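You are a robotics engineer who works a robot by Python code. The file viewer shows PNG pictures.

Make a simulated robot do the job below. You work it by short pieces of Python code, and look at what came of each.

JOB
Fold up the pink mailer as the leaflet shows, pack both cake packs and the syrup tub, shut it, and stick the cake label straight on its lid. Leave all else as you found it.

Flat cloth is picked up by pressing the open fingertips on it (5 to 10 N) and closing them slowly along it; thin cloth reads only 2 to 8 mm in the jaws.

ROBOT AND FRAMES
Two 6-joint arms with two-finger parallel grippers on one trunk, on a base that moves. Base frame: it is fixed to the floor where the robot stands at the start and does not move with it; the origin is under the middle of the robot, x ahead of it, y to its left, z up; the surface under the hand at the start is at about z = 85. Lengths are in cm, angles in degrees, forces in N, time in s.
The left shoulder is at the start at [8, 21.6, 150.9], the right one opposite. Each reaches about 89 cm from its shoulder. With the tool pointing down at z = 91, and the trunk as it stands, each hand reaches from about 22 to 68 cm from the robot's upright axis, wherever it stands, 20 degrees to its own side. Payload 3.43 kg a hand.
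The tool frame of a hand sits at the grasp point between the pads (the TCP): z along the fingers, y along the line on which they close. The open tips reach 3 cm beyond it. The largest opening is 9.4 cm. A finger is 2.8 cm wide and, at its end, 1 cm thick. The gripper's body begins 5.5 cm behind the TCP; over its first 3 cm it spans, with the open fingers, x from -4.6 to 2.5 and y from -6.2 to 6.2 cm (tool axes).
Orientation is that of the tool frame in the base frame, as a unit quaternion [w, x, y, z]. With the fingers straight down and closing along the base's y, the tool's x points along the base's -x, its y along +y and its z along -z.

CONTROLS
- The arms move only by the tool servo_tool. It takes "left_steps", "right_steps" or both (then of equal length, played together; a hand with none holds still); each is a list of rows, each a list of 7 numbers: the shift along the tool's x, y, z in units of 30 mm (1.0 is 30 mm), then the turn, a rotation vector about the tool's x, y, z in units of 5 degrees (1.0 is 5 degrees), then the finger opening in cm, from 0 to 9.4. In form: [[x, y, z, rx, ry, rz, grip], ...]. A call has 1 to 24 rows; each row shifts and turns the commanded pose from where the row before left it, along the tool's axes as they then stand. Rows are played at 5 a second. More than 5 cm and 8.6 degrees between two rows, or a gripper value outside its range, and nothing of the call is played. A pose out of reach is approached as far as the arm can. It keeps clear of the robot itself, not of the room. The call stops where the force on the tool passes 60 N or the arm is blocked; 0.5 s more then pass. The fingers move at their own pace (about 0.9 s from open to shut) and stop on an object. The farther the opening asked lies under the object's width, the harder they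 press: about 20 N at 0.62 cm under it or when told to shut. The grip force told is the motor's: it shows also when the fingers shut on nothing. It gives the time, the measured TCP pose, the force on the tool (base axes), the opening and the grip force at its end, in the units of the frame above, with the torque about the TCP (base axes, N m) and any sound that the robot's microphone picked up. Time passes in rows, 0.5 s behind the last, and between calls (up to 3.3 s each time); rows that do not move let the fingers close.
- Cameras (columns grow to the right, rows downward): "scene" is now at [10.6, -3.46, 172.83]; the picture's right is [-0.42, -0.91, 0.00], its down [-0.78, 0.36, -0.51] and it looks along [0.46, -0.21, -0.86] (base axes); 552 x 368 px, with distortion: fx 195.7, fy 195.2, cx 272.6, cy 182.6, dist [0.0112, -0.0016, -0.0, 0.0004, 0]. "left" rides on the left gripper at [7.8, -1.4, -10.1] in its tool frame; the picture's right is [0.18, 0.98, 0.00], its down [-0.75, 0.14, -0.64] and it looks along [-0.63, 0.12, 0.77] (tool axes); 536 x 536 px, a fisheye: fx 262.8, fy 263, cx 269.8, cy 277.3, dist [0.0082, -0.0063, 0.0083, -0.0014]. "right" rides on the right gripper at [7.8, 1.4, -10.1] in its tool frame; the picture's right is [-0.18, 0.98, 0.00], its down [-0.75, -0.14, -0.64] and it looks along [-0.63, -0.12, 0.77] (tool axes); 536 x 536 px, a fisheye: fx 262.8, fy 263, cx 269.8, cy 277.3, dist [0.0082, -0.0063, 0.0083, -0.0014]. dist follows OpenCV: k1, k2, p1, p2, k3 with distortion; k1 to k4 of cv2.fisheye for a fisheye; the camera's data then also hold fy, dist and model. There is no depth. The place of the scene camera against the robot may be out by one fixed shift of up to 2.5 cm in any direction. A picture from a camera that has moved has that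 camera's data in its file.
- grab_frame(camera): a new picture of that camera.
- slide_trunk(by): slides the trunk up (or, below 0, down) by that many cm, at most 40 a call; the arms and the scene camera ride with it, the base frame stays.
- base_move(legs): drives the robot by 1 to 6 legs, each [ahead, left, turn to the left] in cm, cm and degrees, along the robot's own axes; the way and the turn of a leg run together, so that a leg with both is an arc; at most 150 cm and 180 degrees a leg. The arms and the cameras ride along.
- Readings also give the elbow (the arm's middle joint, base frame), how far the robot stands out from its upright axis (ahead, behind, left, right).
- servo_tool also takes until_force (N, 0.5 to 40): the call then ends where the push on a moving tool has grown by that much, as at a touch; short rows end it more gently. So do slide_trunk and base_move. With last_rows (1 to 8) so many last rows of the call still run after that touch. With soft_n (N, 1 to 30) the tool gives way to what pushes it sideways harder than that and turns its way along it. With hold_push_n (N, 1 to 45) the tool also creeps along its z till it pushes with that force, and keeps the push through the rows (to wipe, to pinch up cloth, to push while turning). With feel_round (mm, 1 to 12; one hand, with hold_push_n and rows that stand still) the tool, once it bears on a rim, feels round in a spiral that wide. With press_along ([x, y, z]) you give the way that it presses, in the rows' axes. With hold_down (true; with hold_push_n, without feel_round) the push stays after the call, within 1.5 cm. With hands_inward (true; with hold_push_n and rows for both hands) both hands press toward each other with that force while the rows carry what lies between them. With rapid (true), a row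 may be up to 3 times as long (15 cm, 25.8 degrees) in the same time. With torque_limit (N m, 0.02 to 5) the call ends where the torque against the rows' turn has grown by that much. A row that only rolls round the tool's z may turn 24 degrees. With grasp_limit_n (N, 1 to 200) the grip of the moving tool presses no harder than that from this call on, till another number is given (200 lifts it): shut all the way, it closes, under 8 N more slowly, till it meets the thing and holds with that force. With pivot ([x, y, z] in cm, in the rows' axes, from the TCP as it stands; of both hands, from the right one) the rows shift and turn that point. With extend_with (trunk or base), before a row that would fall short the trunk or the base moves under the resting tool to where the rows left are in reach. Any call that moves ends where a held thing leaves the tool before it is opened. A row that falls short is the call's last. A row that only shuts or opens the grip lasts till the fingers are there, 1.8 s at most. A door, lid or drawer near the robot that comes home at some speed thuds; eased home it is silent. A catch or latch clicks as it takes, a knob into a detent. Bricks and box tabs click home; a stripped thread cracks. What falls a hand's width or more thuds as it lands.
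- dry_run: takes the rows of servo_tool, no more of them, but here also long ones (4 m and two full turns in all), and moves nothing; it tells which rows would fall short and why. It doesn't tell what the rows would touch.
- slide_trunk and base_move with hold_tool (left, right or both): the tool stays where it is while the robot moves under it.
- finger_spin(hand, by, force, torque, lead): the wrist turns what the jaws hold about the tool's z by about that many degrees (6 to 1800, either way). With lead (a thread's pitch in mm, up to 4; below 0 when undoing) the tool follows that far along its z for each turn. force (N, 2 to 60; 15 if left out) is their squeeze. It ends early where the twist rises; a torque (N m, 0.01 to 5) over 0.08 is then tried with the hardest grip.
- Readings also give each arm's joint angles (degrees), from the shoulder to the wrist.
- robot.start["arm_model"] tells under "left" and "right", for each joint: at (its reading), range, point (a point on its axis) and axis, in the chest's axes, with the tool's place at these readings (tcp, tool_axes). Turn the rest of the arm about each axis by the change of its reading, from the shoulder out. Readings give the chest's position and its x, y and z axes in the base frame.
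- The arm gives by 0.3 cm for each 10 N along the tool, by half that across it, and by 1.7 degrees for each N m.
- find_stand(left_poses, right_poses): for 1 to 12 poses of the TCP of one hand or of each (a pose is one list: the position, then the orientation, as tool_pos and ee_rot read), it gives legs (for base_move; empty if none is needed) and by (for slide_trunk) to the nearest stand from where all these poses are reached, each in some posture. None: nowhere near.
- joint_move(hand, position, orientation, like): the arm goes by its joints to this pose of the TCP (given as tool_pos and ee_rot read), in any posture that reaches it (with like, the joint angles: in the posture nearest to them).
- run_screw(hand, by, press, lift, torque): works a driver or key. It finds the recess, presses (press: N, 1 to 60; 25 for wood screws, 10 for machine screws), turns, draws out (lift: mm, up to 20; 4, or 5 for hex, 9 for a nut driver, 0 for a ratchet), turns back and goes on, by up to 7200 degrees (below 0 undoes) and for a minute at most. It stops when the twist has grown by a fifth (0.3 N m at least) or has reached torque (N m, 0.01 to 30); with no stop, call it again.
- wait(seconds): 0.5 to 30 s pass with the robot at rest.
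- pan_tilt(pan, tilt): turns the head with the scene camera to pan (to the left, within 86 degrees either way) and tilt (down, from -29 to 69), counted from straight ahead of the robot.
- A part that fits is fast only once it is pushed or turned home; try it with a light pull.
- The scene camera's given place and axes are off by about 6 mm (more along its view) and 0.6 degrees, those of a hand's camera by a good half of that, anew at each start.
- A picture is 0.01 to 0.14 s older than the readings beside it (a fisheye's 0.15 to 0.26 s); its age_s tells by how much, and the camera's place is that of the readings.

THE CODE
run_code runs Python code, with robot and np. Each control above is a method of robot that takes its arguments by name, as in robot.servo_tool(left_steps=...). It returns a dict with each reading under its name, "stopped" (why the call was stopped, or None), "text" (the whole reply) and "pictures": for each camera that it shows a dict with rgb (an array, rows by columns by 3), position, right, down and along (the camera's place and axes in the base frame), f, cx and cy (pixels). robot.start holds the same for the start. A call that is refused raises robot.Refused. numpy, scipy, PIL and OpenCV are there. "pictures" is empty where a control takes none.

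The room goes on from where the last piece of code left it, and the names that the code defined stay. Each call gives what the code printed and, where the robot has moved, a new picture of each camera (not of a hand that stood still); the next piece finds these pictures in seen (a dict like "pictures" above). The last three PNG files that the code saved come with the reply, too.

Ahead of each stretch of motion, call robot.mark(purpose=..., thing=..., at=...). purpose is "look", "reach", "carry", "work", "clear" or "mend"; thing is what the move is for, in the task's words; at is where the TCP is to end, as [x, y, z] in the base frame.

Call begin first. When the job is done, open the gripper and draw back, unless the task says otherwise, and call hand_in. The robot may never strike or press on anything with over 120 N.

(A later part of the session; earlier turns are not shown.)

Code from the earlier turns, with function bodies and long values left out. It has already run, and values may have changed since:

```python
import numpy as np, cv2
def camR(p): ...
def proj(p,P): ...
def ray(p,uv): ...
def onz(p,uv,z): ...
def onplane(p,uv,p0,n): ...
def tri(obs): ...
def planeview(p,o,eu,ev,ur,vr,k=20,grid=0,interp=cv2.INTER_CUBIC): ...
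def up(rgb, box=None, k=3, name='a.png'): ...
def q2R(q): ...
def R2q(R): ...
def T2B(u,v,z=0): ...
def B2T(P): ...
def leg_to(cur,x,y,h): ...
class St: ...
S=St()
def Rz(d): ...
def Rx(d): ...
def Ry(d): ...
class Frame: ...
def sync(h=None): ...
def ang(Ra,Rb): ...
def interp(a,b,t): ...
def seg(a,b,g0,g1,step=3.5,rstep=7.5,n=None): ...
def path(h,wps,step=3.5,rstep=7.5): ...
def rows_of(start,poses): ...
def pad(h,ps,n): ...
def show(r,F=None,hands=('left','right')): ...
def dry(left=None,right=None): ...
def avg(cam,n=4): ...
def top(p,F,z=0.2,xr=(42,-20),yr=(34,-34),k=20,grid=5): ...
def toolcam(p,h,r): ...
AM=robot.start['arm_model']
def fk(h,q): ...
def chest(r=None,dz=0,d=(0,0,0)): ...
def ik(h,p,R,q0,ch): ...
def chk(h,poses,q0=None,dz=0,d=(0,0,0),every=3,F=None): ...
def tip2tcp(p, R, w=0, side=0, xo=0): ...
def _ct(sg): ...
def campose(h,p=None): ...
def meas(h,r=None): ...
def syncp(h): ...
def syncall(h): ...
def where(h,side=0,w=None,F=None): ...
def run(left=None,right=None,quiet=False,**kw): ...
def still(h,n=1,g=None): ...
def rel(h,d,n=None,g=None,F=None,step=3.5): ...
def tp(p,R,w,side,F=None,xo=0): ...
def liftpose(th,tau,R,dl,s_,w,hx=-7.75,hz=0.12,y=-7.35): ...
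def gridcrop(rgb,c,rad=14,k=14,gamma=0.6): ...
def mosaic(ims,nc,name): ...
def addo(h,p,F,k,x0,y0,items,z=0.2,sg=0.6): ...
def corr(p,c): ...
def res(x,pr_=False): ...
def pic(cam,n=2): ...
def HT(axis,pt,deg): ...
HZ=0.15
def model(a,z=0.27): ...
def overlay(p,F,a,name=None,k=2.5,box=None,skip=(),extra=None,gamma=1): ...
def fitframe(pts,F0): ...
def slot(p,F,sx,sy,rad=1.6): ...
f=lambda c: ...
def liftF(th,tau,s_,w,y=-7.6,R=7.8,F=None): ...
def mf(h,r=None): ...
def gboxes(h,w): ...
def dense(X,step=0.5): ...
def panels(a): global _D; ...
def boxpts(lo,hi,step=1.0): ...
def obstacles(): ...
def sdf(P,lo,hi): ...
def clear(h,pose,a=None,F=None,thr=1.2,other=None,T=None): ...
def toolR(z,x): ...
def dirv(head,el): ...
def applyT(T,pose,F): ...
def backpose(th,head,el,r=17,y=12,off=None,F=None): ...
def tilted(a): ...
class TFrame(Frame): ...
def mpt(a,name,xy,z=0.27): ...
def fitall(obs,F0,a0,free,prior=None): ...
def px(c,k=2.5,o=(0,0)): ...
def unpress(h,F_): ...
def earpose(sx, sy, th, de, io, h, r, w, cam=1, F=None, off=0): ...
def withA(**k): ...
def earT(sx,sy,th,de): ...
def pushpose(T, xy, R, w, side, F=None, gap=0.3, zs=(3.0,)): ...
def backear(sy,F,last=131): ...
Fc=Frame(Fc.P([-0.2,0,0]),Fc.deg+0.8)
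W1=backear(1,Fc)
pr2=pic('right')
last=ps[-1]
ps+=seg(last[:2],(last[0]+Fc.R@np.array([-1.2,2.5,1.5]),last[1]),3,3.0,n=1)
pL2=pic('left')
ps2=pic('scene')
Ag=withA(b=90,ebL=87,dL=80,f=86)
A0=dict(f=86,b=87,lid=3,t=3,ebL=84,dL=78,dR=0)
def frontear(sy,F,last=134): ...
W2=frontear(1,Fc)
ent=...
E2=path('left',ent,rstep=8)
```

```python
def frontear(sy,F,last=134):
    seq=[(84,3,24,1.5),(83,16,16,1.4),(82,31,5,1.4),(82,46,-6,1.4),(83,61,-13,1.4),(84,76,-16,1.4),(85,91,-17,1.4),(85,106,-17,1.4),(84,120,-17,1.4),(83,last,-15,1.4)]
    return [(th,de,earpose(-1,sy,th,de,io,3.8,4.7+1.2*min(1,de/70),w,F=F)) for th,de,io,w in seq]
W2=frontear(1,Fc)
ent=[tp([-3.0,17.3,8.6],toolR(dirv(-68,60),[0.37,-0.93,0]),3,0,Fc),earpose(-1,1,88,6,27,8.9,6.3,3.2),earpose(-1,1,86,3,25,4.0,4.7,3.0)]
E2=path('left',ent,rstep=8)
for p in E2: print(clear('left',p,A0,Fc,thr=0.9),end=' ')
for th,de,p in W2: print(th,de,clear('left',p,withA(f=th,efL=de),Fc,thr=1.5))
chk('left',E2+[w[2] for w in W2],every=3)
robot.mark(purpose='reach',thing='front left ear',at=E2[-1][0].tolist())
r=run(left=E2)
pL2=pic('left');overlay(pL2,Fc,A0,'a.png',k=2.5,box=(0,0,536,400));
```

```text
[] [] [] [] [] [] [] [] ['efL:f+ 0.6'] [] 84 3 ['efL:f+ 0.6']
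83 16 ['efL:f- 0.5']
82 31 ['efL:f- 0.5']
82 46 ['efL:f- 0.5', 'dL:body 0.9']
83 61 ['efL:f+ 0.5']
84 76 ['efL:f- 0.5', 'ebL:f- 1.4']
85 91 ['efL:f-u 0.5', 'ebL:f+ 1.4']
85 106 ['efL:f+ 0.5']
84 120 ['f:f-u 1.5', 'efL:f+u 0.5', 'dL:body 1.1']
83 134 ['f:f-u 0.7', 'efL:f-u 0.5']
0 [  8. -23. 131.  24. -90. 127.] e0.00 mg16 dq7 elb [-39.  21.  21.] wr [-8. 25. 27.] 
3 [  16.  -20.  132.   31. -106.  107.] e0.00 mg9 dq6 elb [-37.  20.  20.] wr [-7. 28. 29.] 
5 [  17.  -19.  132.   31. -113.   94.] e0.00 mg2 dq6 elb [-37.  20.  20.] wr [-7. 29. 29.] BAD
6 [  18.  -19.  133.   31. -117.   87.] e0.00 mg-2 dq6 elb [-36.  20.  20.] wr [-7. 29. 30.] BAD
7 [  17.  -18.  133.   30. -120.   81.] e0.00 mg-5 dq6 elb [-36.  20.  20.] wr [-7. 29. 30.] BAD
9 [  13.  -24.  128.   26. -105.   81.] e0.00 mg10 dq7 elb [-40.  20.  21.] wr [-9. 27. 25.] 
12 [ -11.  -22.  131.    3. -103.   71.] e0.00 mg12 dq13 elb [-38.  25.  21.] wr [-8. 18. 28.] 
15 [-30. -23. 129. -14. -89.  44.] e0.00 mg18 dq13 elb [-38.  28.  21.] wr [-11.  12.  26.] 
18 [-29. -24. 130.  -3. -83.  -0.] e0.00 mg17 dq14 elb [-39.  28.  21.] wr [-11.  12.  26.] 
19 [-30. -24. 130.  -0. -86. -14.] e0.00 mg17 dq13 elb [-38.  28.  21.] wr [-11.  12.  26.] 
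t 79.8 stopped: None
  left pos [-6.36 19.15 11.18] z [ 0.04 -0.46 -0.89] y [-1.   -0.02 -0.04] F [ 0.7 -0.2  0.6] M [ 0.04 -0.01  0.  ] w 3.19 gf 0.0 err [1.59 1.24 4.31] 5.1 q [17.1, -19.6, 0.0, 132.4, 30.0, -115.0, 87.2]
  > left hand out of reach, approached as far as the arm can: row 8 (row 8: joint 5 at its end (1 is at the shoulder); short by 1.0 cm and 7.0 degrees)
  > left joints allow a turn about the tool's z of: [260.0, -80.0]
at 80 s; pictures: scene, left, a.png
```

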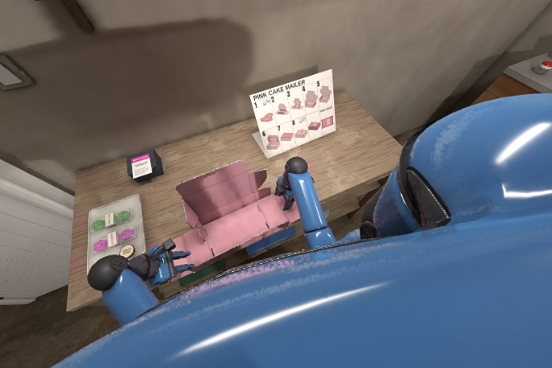

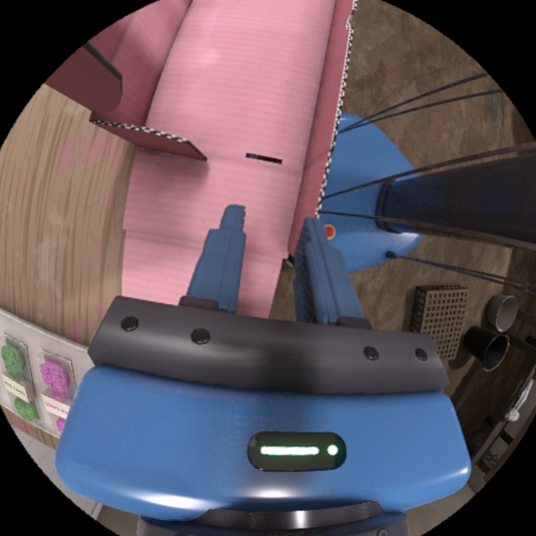

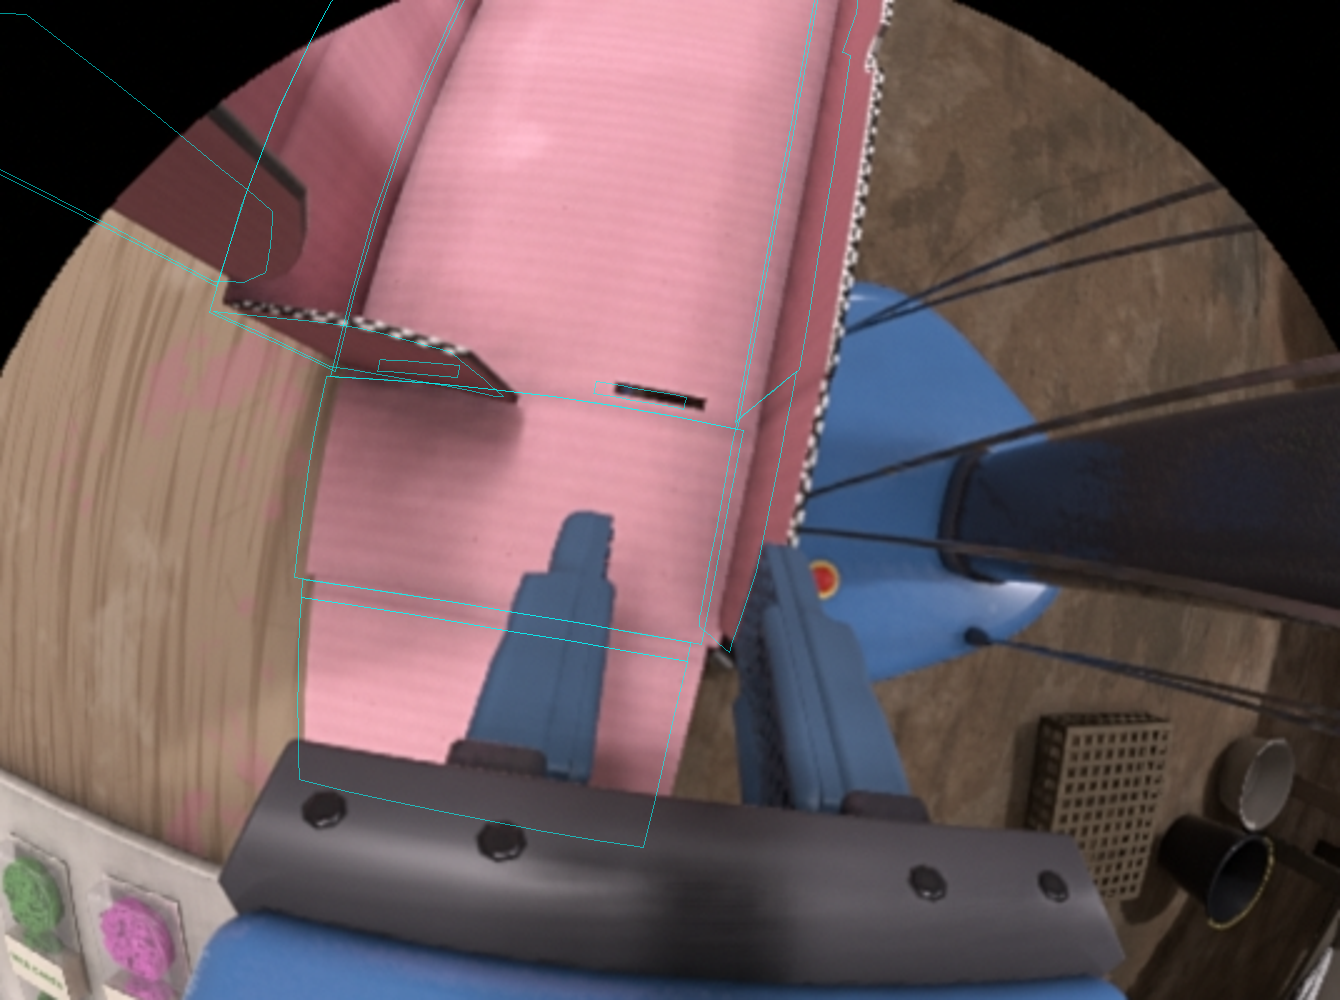

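```python
_run0=run
def okpath(h,poses,dz=0):
    ch=chest(dz=dz);q=np.array(S.r[h+'_joint angles'],float);rg=np.array(AM[h]['range']);worst=99
    for i,p in enumerate(poses):
        q1,e=ik(h,p[0],p[1],q,ch);mg=np.minimum(q1-rg[:,0],rg[:,1]-q1);mg[2]=99
        if e>0.05 or mg.min()<1.5: raise RuntimeError('row %d of %s out of range %s e=%.2f'%(i,h,q1.round(),e))
        q=q1
def run(left=None,right=None,**kw):
    for h,p in (('left',left),('right',right)):
        if p is not None: okpath(h,p)
    r=_run0(left=left,right=right,**kw)
    if 'out of reach' in r['text']:
        for h,p in (('left',left),('right',right)):
            if p is not None: syncall(h)
    return r
syncall('left')
pL2=pic('left');ps2=pic('scene');pr2=pic('right')
print(where('left',1),where('left',-1))
overlay(pL2,Fc,A0,'a.png',k=2.5,box=(0,0,536,400));overlay(ps2,Fc,A0,'c.png',k=8,box=(150,135,310,290));overlay(pr2,Fc,A0,'b.png',k=2,box=(0,100,536,400));
```

```text
[-7.86 17.68  8.62] [-4.67 17.73  8.75]
at 80 s; pictures: a.png, c.png, b.png
```

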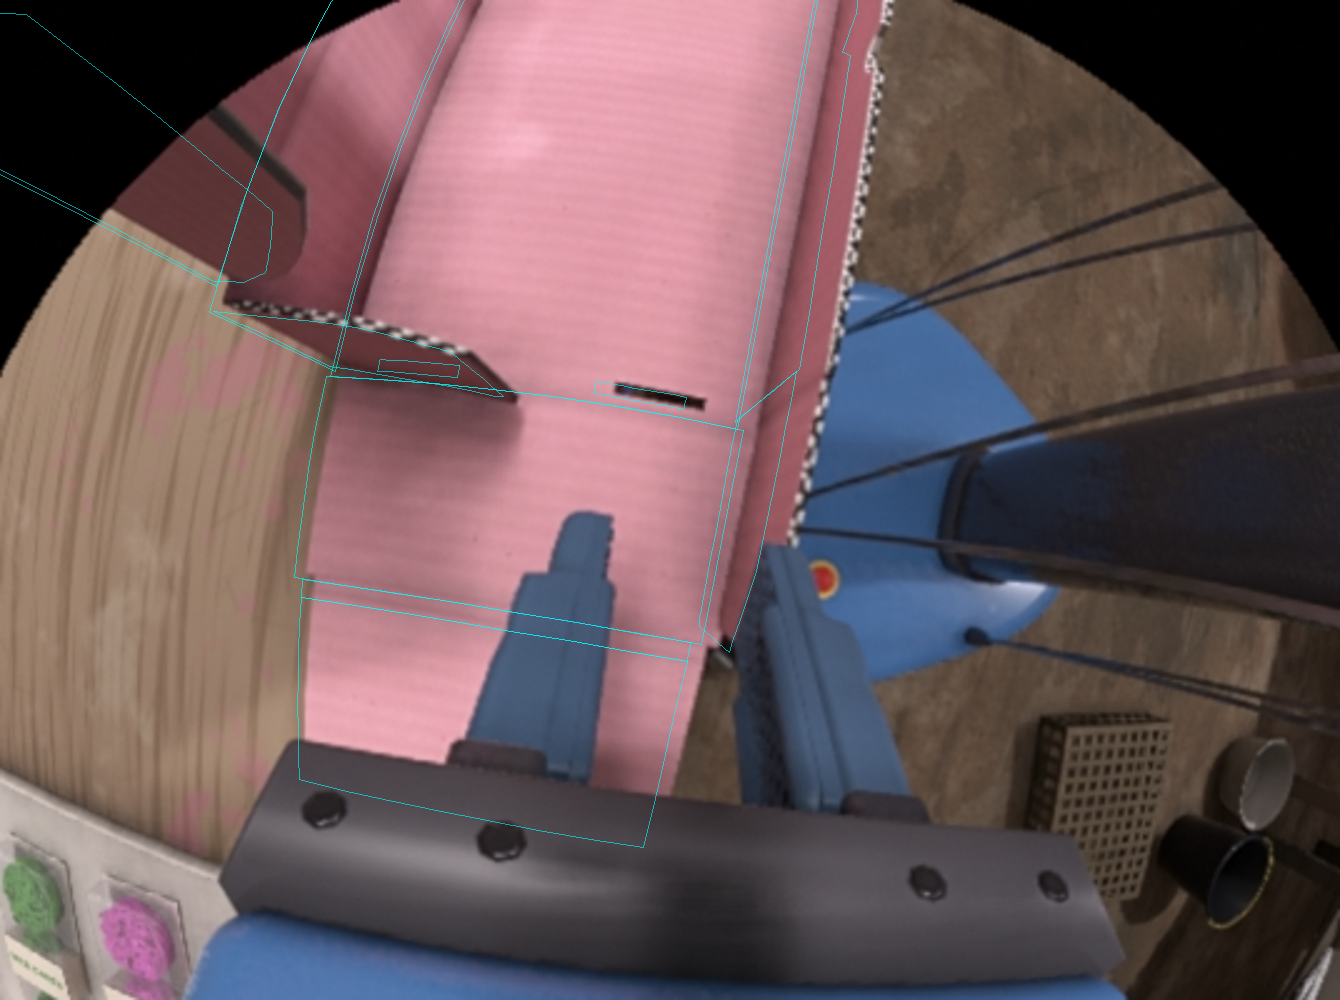

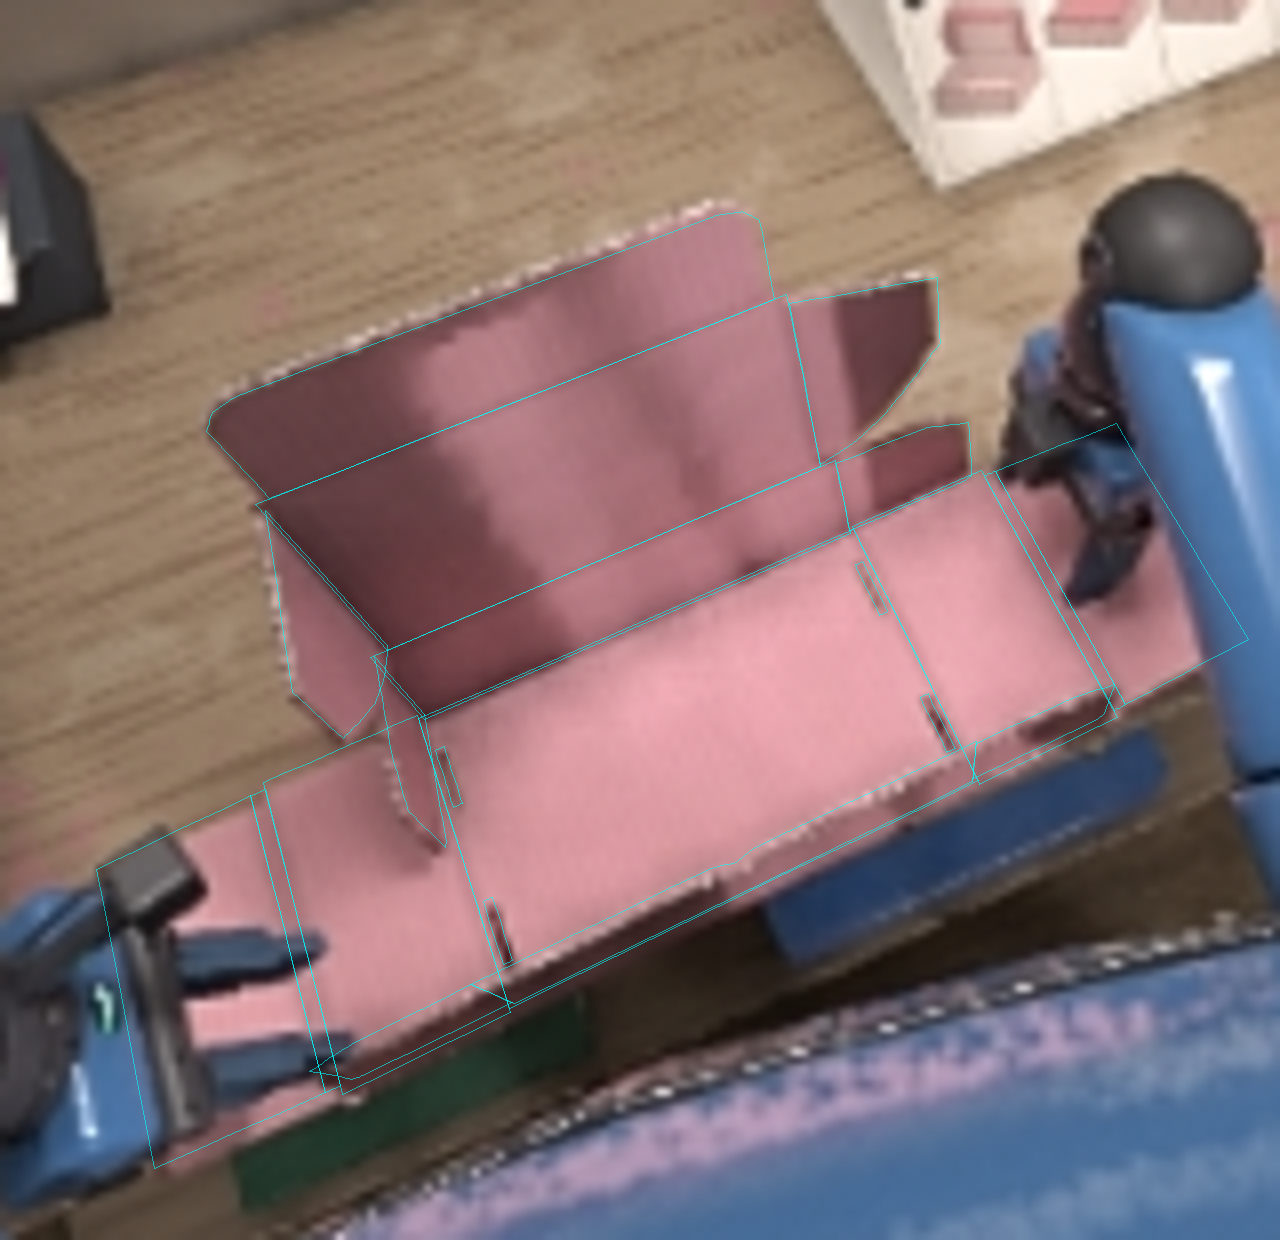

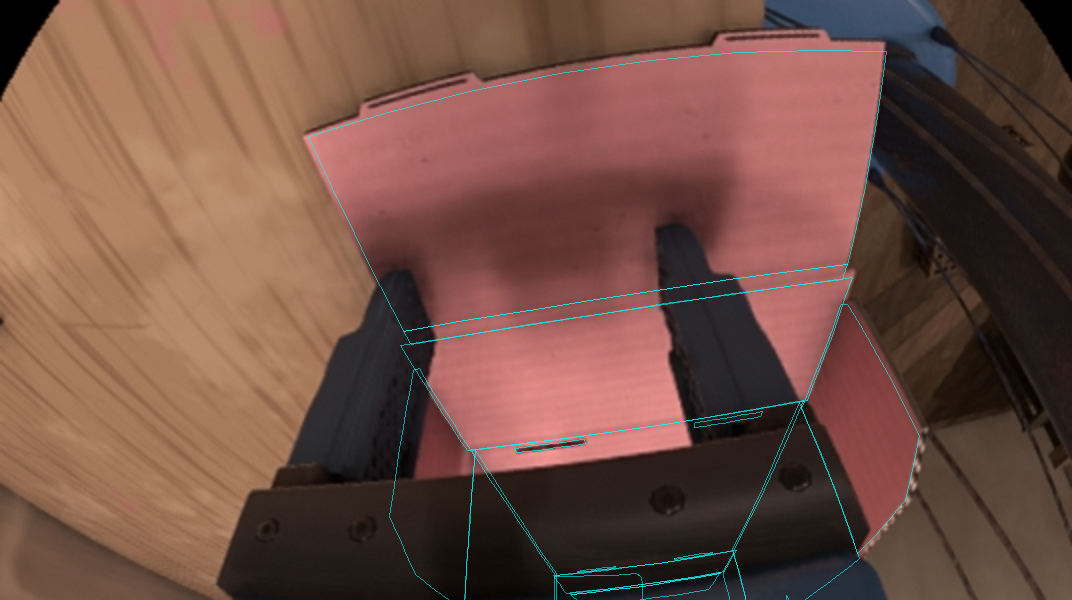

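```python
robot.mark(purpose='mend',thing='trunk height for the front left ear',at=S.cmd['left'][0].tolist())
r=robot.slide_trunk(by=8,hold_tool='both');S.r=r;show(r)
syncall('left')
ent=[earpose(-1,1,86,3,26,8.6,6.1,3.2),earpose(-1,1,86,3,24,4.0,4.7,2.8)]
E2=path('left',ent,rstep=8,step=2.5)
for p in E2: print(clear('left',p,A0,Fc,thr=0.9),end=' ')
chk('left',E2+[w[2] for w in W2],every=3)
robot.mark(purpose='reach',thing='front left ear',at=E2[-1][0].tolist())
r=run(left=E2)
pL2=pic('left');overlay(pL2,Fc,A0,'a.png',k=2.5,box=(0,0,536,400));
```

```text
t 81.6 stopped: None
  left pos [-6.34 19.17 11.13] z [ 0.04 -0.46 -0.89] y [-1.   -0.02 -0.04] F [ 0.   0.2 -0.6] M [-0.   -0.02  0.02] w 3.19 gf 0.0 err [ 0.05  0.09 -0.22] 0.3 q [17.2, -21.5, 0.0, 119.4, 27.7, -102.0, 79.7]
  right pos [  2.84 -22.59   3.47] z [ 0.    0.2  -0.98] y [-1.    0.01 -0.  ] F [-3.9 -1.9 28.3] M [-0.26  0.26  0.38] w 7.05 gf 0.1 err [ 0.11  0.11 -0.05] 1.0 q [9.6, -4.1, 0.0, 93.9, 11.3, -92.0, -100.4]
[] ['efL:f+ 0.9'] ['efL:f+u 0.9'] 0 [  17.  -24.  122.   26. -102.   75.] e0.00 mg13 dq5 elb [-40.  20.  29.] wr [-9. 28. 30.] 
3 [ 12. -26. 115.  24. -89.  75.] e0.00 mg26 dq2 elb [-41.  20.  29.] wr [-10.  26.  25.] 
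6 [-23. -23. 117.  -9. -84.  69.] e0.00 mg30 dq12 elb [-39.  27.  29.] wr [-9. 14. 27.] 
9 [-30. -24. 115. -11. -73.  32.] e0.00 mg32 dq16 elb [-38.  28.  29.] wr [-11.  12.  26.] 
12 [-30. -24. 116.  -0. -71. -13.] e0.00 mg31 dq14 elb [-38.  29.  29.] wr [-11.  12.  26.] 
t 82.8 stopped: None
  left pos [-8.13 17.73  6.81] z [ 0.04 -0.41 -0.91] y [-1.    0.06 -0.07] F [ 0.3 -0.1  1. ] M [0.01 0.02 0.  ] w 2.8 gf 0.0 err [-0.17 -0.13 -0.09] 0.4 q [11.6, -24.7, 0.0, 114.7, 24.0, -92.1, 76.1]
  > left joints allow a turn about the tool's z of: [240.0, -90.0]
at 83 s; pictures: scene, left, a.png
```

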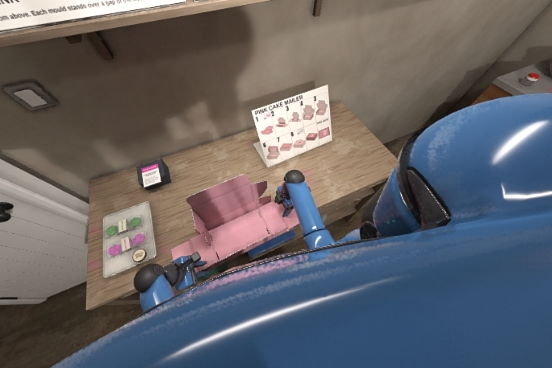

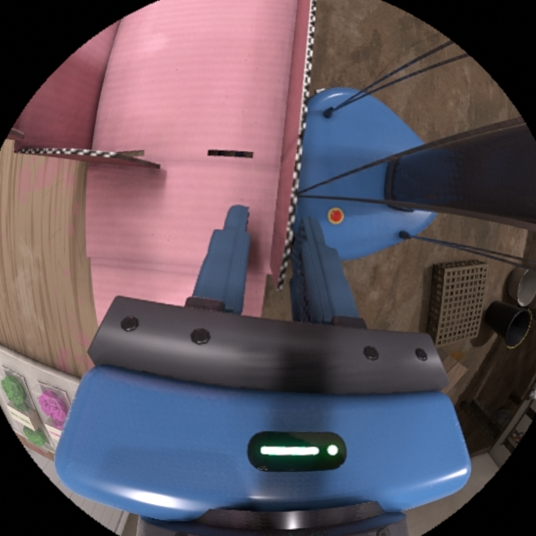

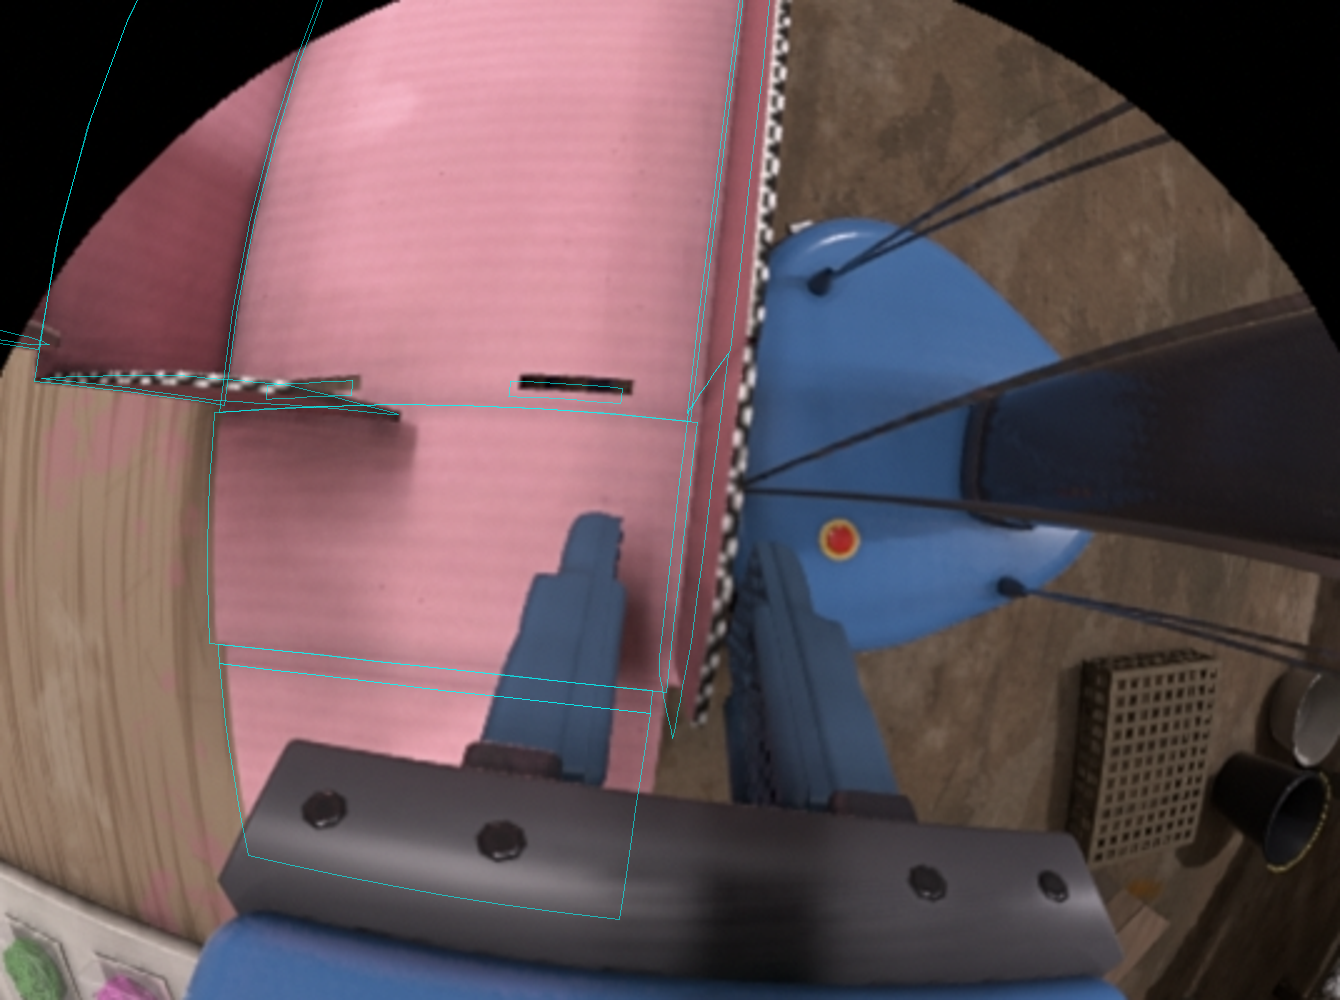

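```python
Fc=Frame(Fc.P([-0.2,-0.15,0]),Fc.deg+0.2);S.F=Fc
syncp('left');W2=frontear(1,Fc)
ps=path('left',[w[2] for w in W2],rstep=8.4)
print(len(ps))
robot.mark(purpose='work',thing='fold in the front left ear',at=ps[-1][0].tolist())
r=run(left=ps+ps[-1:]*2);print(mf('left'),mf('right'))
pL2=pic('left');overlay(pL2,Fc,withA(f=84,efL=130),'a.png',k=2.5,box=(0,0,536,400));
```

```text
21
t 87.5 stopped: None
  left pos [-5.02  8.65  7.34] z [ 0.3  -0.19 -0.93] y [0.7  0.71 0.08] F [ 0.9 -0.1  0.9] M [0.04 0.02 0.02] w 1.41 gf 0.4 err [-0.06  0.26  0.09] 0.6 q [-29.9, -25.0, 0.0, 116.6, 0.1, -70.9, -13.6]
  > left joints allow a turn about the tool's z of: [160.0, -180.0]
[0.26 0.9  1.03] [-2.46 -2.66 27.14]
at 88 s; pictures: scene, left, a.png
```

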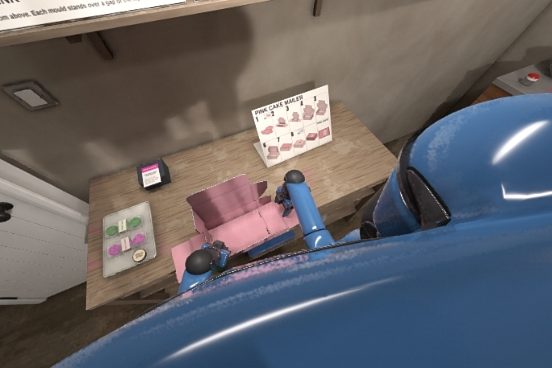

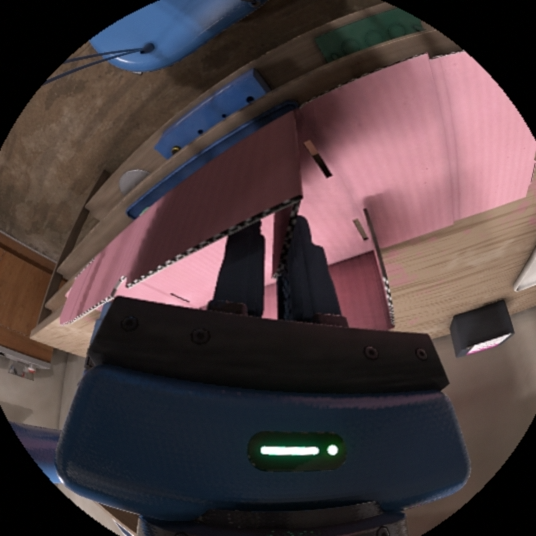

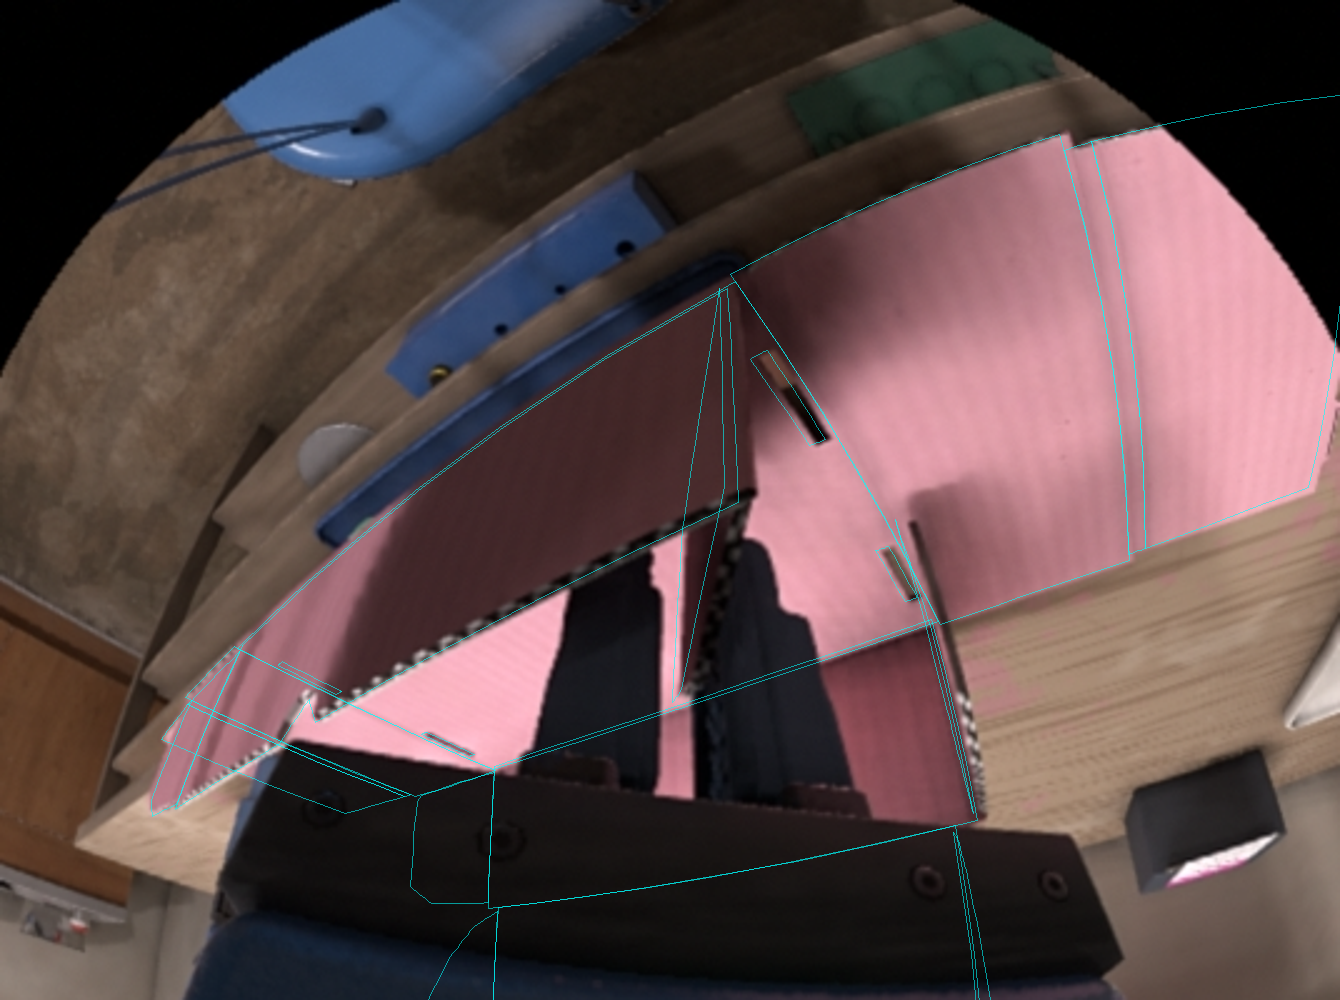

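```python
def lidT(th,lid): return HT([0,-1,0],[7.8,0,HZ],th)@HT([0,-1,0],[15.7,0,HZ],lid)
def dustT(sy,th,lid,de): return lidT(th,lid)@HT([sy,0,0],[0,sy*11.15,HZ],de)
def dustpose(sy,th,lid,de,io,h,r,w,cam=-1,F=None):
    T=dustT(sy,th,lid,de);i=np.radians(io);hh=np.array([1,0,0.]);rr=np.array([0,sy,0.])
    z=-(np.sin(i)*rr+np.cos(i)*hh);x=cam*(np.sin(i)*hh-np.cos(i)*rr)
    p=np.array([15.7+h,sy*(11.15+r),HZ])
    return tp(T[:3,:3]@p+T[:3,3],T[:3,:3]@toolR(z,x),w,0,F or Fc)
A0.update(efL=83,ebL=81,f=85)
back=[earpose(-1,1,84,de,-17,3.8,5.9,w) for de,w in [(118,1.6),(101,2.0),(84,2.6)]]
outp=[earpose(-1,1,85,82,-17,9.3,4.6,3.0)]
for io in (45,60,75):
    print('io',io)
    seq=[(87,3,78),(87,3,50),(87,3,25),(87,3,0),(87,3,-15),(87,-30,-15),(87,-30,0)]
    ps=[dustpose(1,*x,io,9.5,3,1) for x in seq]
    chk('left',ps,q0=[-20,-20,0,120,0,-50,20],every=1)
```

```text
io 45
0 [-23. -26. 131. -10. -61.  13.] e0.00 mg16 dq11 elb [-40.  28.  30.] wr [-11.  15.  34.] 
1 [  3. -22. 128.  30. -72. -42.] e0.00 mg19 dq56 elb [-38.  23.  29.] wr [-7. 24. 34.] BAD
2 [ 13.  -9. 118.  44. -94. -68.] e0.00 mg21 dq25 elb [-31.  23.  27.] wr [-0. 29. 34.] BAD
3 [  13.    4.  104.   48. -111.  -85.] e0.00 mg4 dq18 elb [-22.  24.  28.] wr [ 8. 31. 34.] 
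4 [  11.   11.   95.   47. -119.  -96.] e0.00 mg-4 dq11 elb [-18.  25.  29.] wr [13. 30. 34.] BAD
5 [   9.   38.   39.   45. -120.  -91.] e0.00 mg-5 dq55 elb [-3. 26. 38.] wr [27. 30. 27.] BAD
6 [  10.   27.   64.   48. -120.  -71.] e0.00 mg-5 dq25 elb [-9. 26. 33.] wr [22. 31. 30.] BAD
io 60
0 [-25. -33. 126. -22. -36.  26.] e0.00 mg21 dq22 elb [-43.  30.  31.] wr [-15.  16.  29.] 
1 [ 11. -27. 123.  50. -60. -61.] e0.00 mg24 dq87 elb [-41.  21.  30.] wr [-10.  26.  29.] BAD
2 [ 21. -11. 111.  59. -90. -79.] e0.00 mg25 dq30 elb [-32.  22.  27.] wr [-2. 32. 29.] BAD
3 [  19.    4.   95.   61. -110.  -91.] e0.00 mg5 dq20 elb [-22.  25.  28.] wr [ 8. 35. 29.] 
4 [  15.   14.   83.   59. -118.  -99.] e0.00 mg-3 dq12 elb [-17.  26.  29.] wr [14. 34. 29.] BAD
5 [  13.   43.   21.   54. -115.  -97.] e0.00 mg-0 dq62 elb [-2. 28. 40.] wr [25. 34. 23.] BAD
6 [  15.   24.   61.   60. -115.  -72.] e0.00 mg-0 dq40 elb [-11.  27.  32.] wr [20. 35. 26.] BAD
io 75
0 [-28. -35. 117. -67. -18.  70.] e0.00 mg30 dq67 elb [-44.  32.  32.] wr [-17.  16.  24.] BAD
1 [  17.  -28.  113. -105.   55.   95.] e0.00 mg34 dq74 elb [-42.  19.  30.] wr [-11.  28.  24.] BAD
2 [  25.  -11.  101. -105.   89.   90.] e0.00 mg26 dq33 elb [-32.  22.  27.] wr [-3. 34. 24.] BAD
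3 [  22.    6.   82. -106.  110.   83.] e0.00 mg5 dq21 elb [-21.  26.  28.] wr [ 8. 37. 24.] 
4 [  18.   17.   68. -110.  119.   75.] e0.00 mg-4 dq14 elb [-15.  27.  30.] wr [15. 36. 24.] BAD
5 [  16.   43.   12. -116.  113.   80.] e1.06 mg2 dq56 elb [-2. 30. 40.] wr [21. 36. 19.] BAD
6 [  18.   62.  -31. -118.   92.   62.] e0.00 mg-33 dq43 elb [ 4. 33. 50.] wr [17. 37. 21.] BAD
at 88 s; pictures: none, as the robot has not moved
```

```python
syncp('left')
B1=path('left',back+outp,rstep=8.4)
pre=dustpose(1,87,3,76,50,9.0,8.6,3.0);ins=dustpose(1,87,3,76,50,9.3,3.0,3.0)
B2_=seg(B1[-1][:2],pre[:2],3,3,rstep=8.4)+seg(pre[:2],ins[:2],3,3,step=3)
for p in B1[5:]+B2_: print(Fc.inv(p[0]).round(1),clear('left',p,A0,Fc,thr=0.9))
UF=[dustpose(1,87,3,de,50,9.3,3.0,1.0) for de in (70,62,54,46,38,30,22,14,6,-2)]
chk('left',B1+B2_+UF,every=3)
```

```text
[-3.6 11.5  7.3] ['efL:f+ -0.3']
[-3.6 12.   7.3] ['efL:f+ 0.3']
[-3.5 12.5  7.3] []
[-4.4 12.5  9.9] []
[-5.2 12.5 12.6] []
[-4.6 12.7 13.9] []
[-4.1 13.  15.1] []
[-3.5 13.3 16.4] []
[-2.9 13.5 17.7] []
[-2.4 13.8 19. ] []
[ 0.4 13.1 19.1] []
[ 3.1 12.4 19.3] []
0 [-30. -25. 116.  -2. -70.  -5.] e0.00 mg31 dq9 elb [-38.  29.  29.] wr [-11.  12.  26.] 
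3 [-31. -25. 116.  -8. -70.  17.] e0.00 mg31 dq6 elb [-38.  29.  29.] wr [-12.  12.  26.] 
6 [-32. -24. 116. -13. -72.  35.] e0.00 mg31 dq6 elb [-38.  29.  29.] wr [-12.  12.  26.] 
9 [-35. -26. 126. -15. -84.  43.] e0.00 mg21 dq5 elb [-39.  30.  30.] wr [-13.  12.  32.] 
12 [-32. -34. 132. -18. -63.  32.] e0.00 mg15 dq8 elb [-43.  33.  32.] wr [-16.  15.  32.] 
15 [-23. -34. 132. -10. -49.  13.] e0.00 mg15 dq5 elb [-44.  30.  32.] wr [-15.  17.  32.] 
18 [ -5. -28. 129.  20. -55. -26.] e0.00 mg18 dq21 elb [-42.  24.  30.] wr [-10.  21.  32.] 
21 [ 13. -18. 122.  44. -80. -61.] e0.00 mg25 dq9 elb [-36.  22.  28.] wr [-5. 28. 32.] 
24 [  17.   -4.  110.   51. -101.  -78.] e0.00 mg14 dq6 elb [-27.  23.  27.] wr [ 3. 32. 32.] 
26 [  15.    5.  100.   52. -111.  -88.] e0.00 mg4 dq5 elb [-22.  25.  28.] wr [ 9. 32. 32.]
at 88 s; pictures: none, as the robot has not moved
```

```python
robot.mark(purpose='clear',thing='front left ear',at=B1[-1][0].tolist())
r=run(left=B1,quiet=True)
robot.mark(purpose='mend',thing='left dust flap, to open it again',at=B2_[-1][0].tolist())
r=run(left=B2_[:-2])
pL2=pic('left');overlay(pL2,Fc,A0,'a.png',k=2.5,box=(0,0,536,400));
```

```text
t 91.4 stopped: None
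  left pos [-2.45 13.53 18.98] z [ 0.74 -0.19 -0.65] y [0.25 0.97 0.  ] F [0.9 0.3 0.3] M [ 0.   -0.03 -0.01] w 3.02 gf 0.1 err [-0.08 -0.26  0.01] 0.3 q [-25.2, -39.1, 0.0, 133.8, -13.2, -46.5, 17.5]
  > left joints allow a turn about the tool's z of: [190.0, -150.0]
at 91 s; pictures: scene, left, a.png
```

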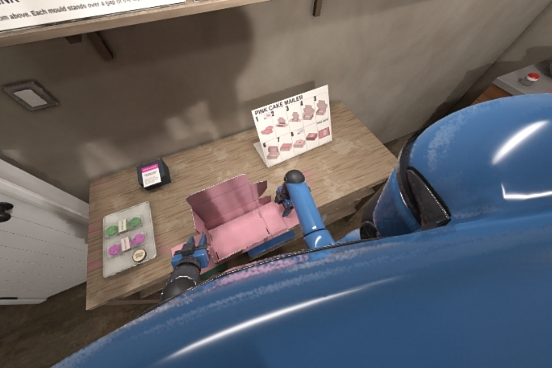

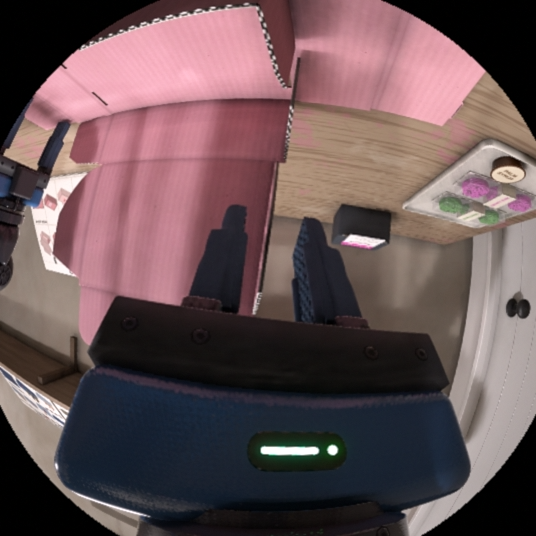

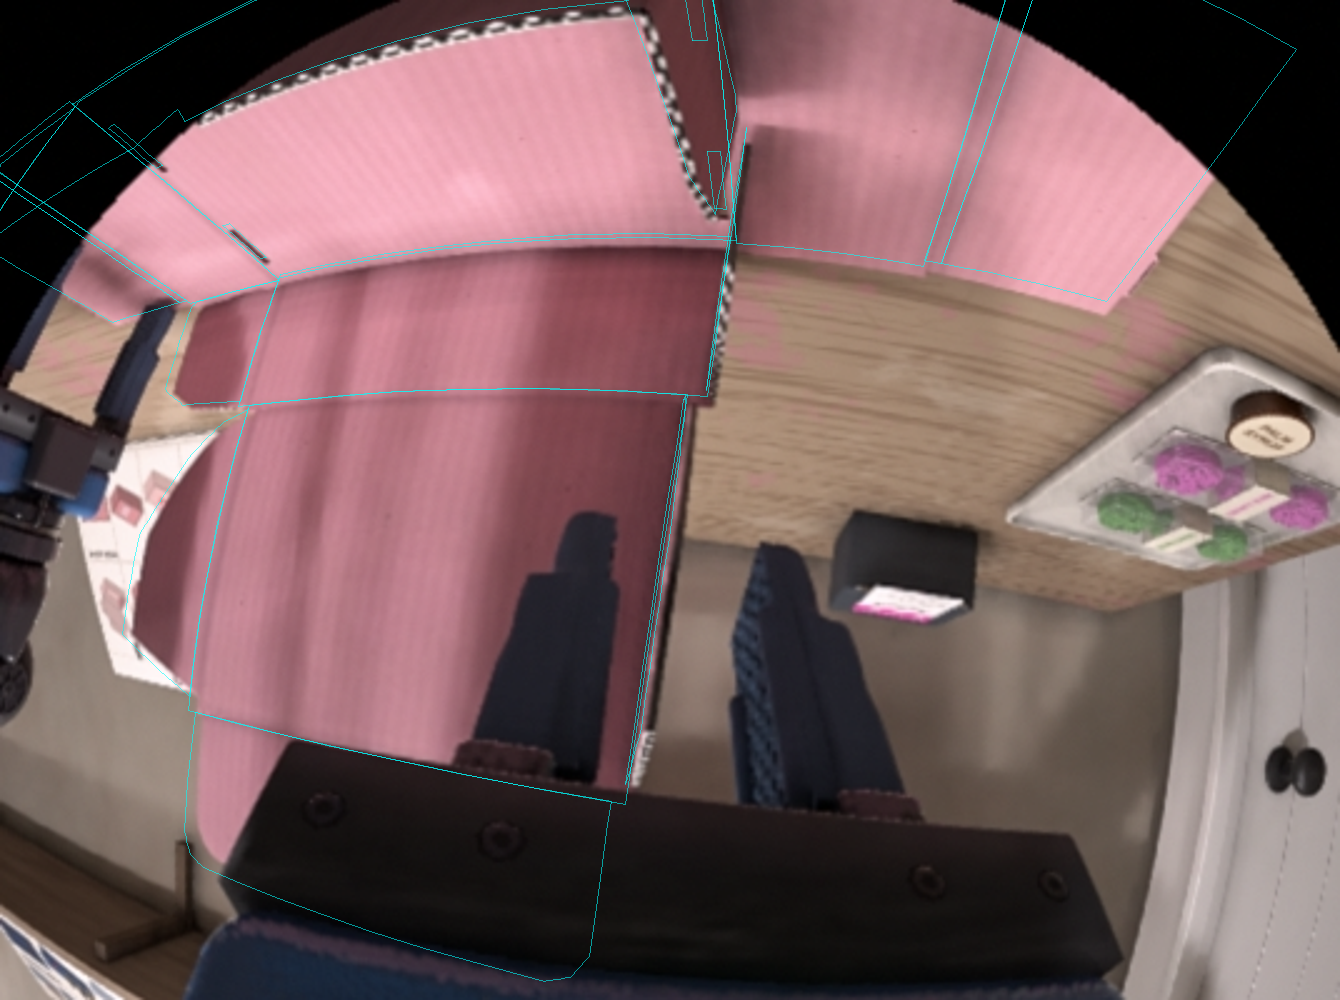

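```python
Fc=Frame(Fc.P([0.25,0.1,0]),Fc.deg-0.3);S.F=Fc;syncp('left')
ins=dustpose(1,87,3,77,50,9.3,3.0,2.4)
UF=[dustpose(1,87,3,de,50,9.3,3.0,1.0) for de in (74,66,58,50,42,34,26,18,10,2,-4)]
ps=path('left',[ins],step=3)+UF
robot.mark(purpose='mend',thing='open the left dust flap again',at=ps[-1][0].tolist())
r=run(left=ps+ps[-1:]*2);print(mf('left'),mf('right'))
pL2=pic('left');ps2=pic('scene');overlay(pL2,Fc,withA(dL=0),'a.png',k=2.5,box=(0,0,536,400));overlay(ps2,Fc,withA(dL=0),'c.png',k=8,box=(150,135,310,290));
```

```text
t 94.1 stopped: stopped in row 12 (left hand): the held thing left the tool; the commanded pose is now the measured one
  left pos [ 6.73 16.2  19.16] z [ 0.21 -0.74 -0.64] y [0.96 0.27 0.  ] F [-0.8  3.   1.1] M [ 0.02 -0.04  0.1 ] w 1.06 gf 2.5 err [-1.86 -0.24 -0.11] 19.6 q [17.2, -4.7, 0.0, 110.1, 51.5, -100.0, -78.3]
  > left joints allow a turn about the tool's z of: [90.0, -250.0]
  > stopped in row 12 (left hand): the held thing left the tool; the commanded pose is now the measured one
[-0.76  3.05  1.1 ] [-1.63 -1.79 25.1 ]
at 94 s; pictures: scene, left, a.png, c.png
```

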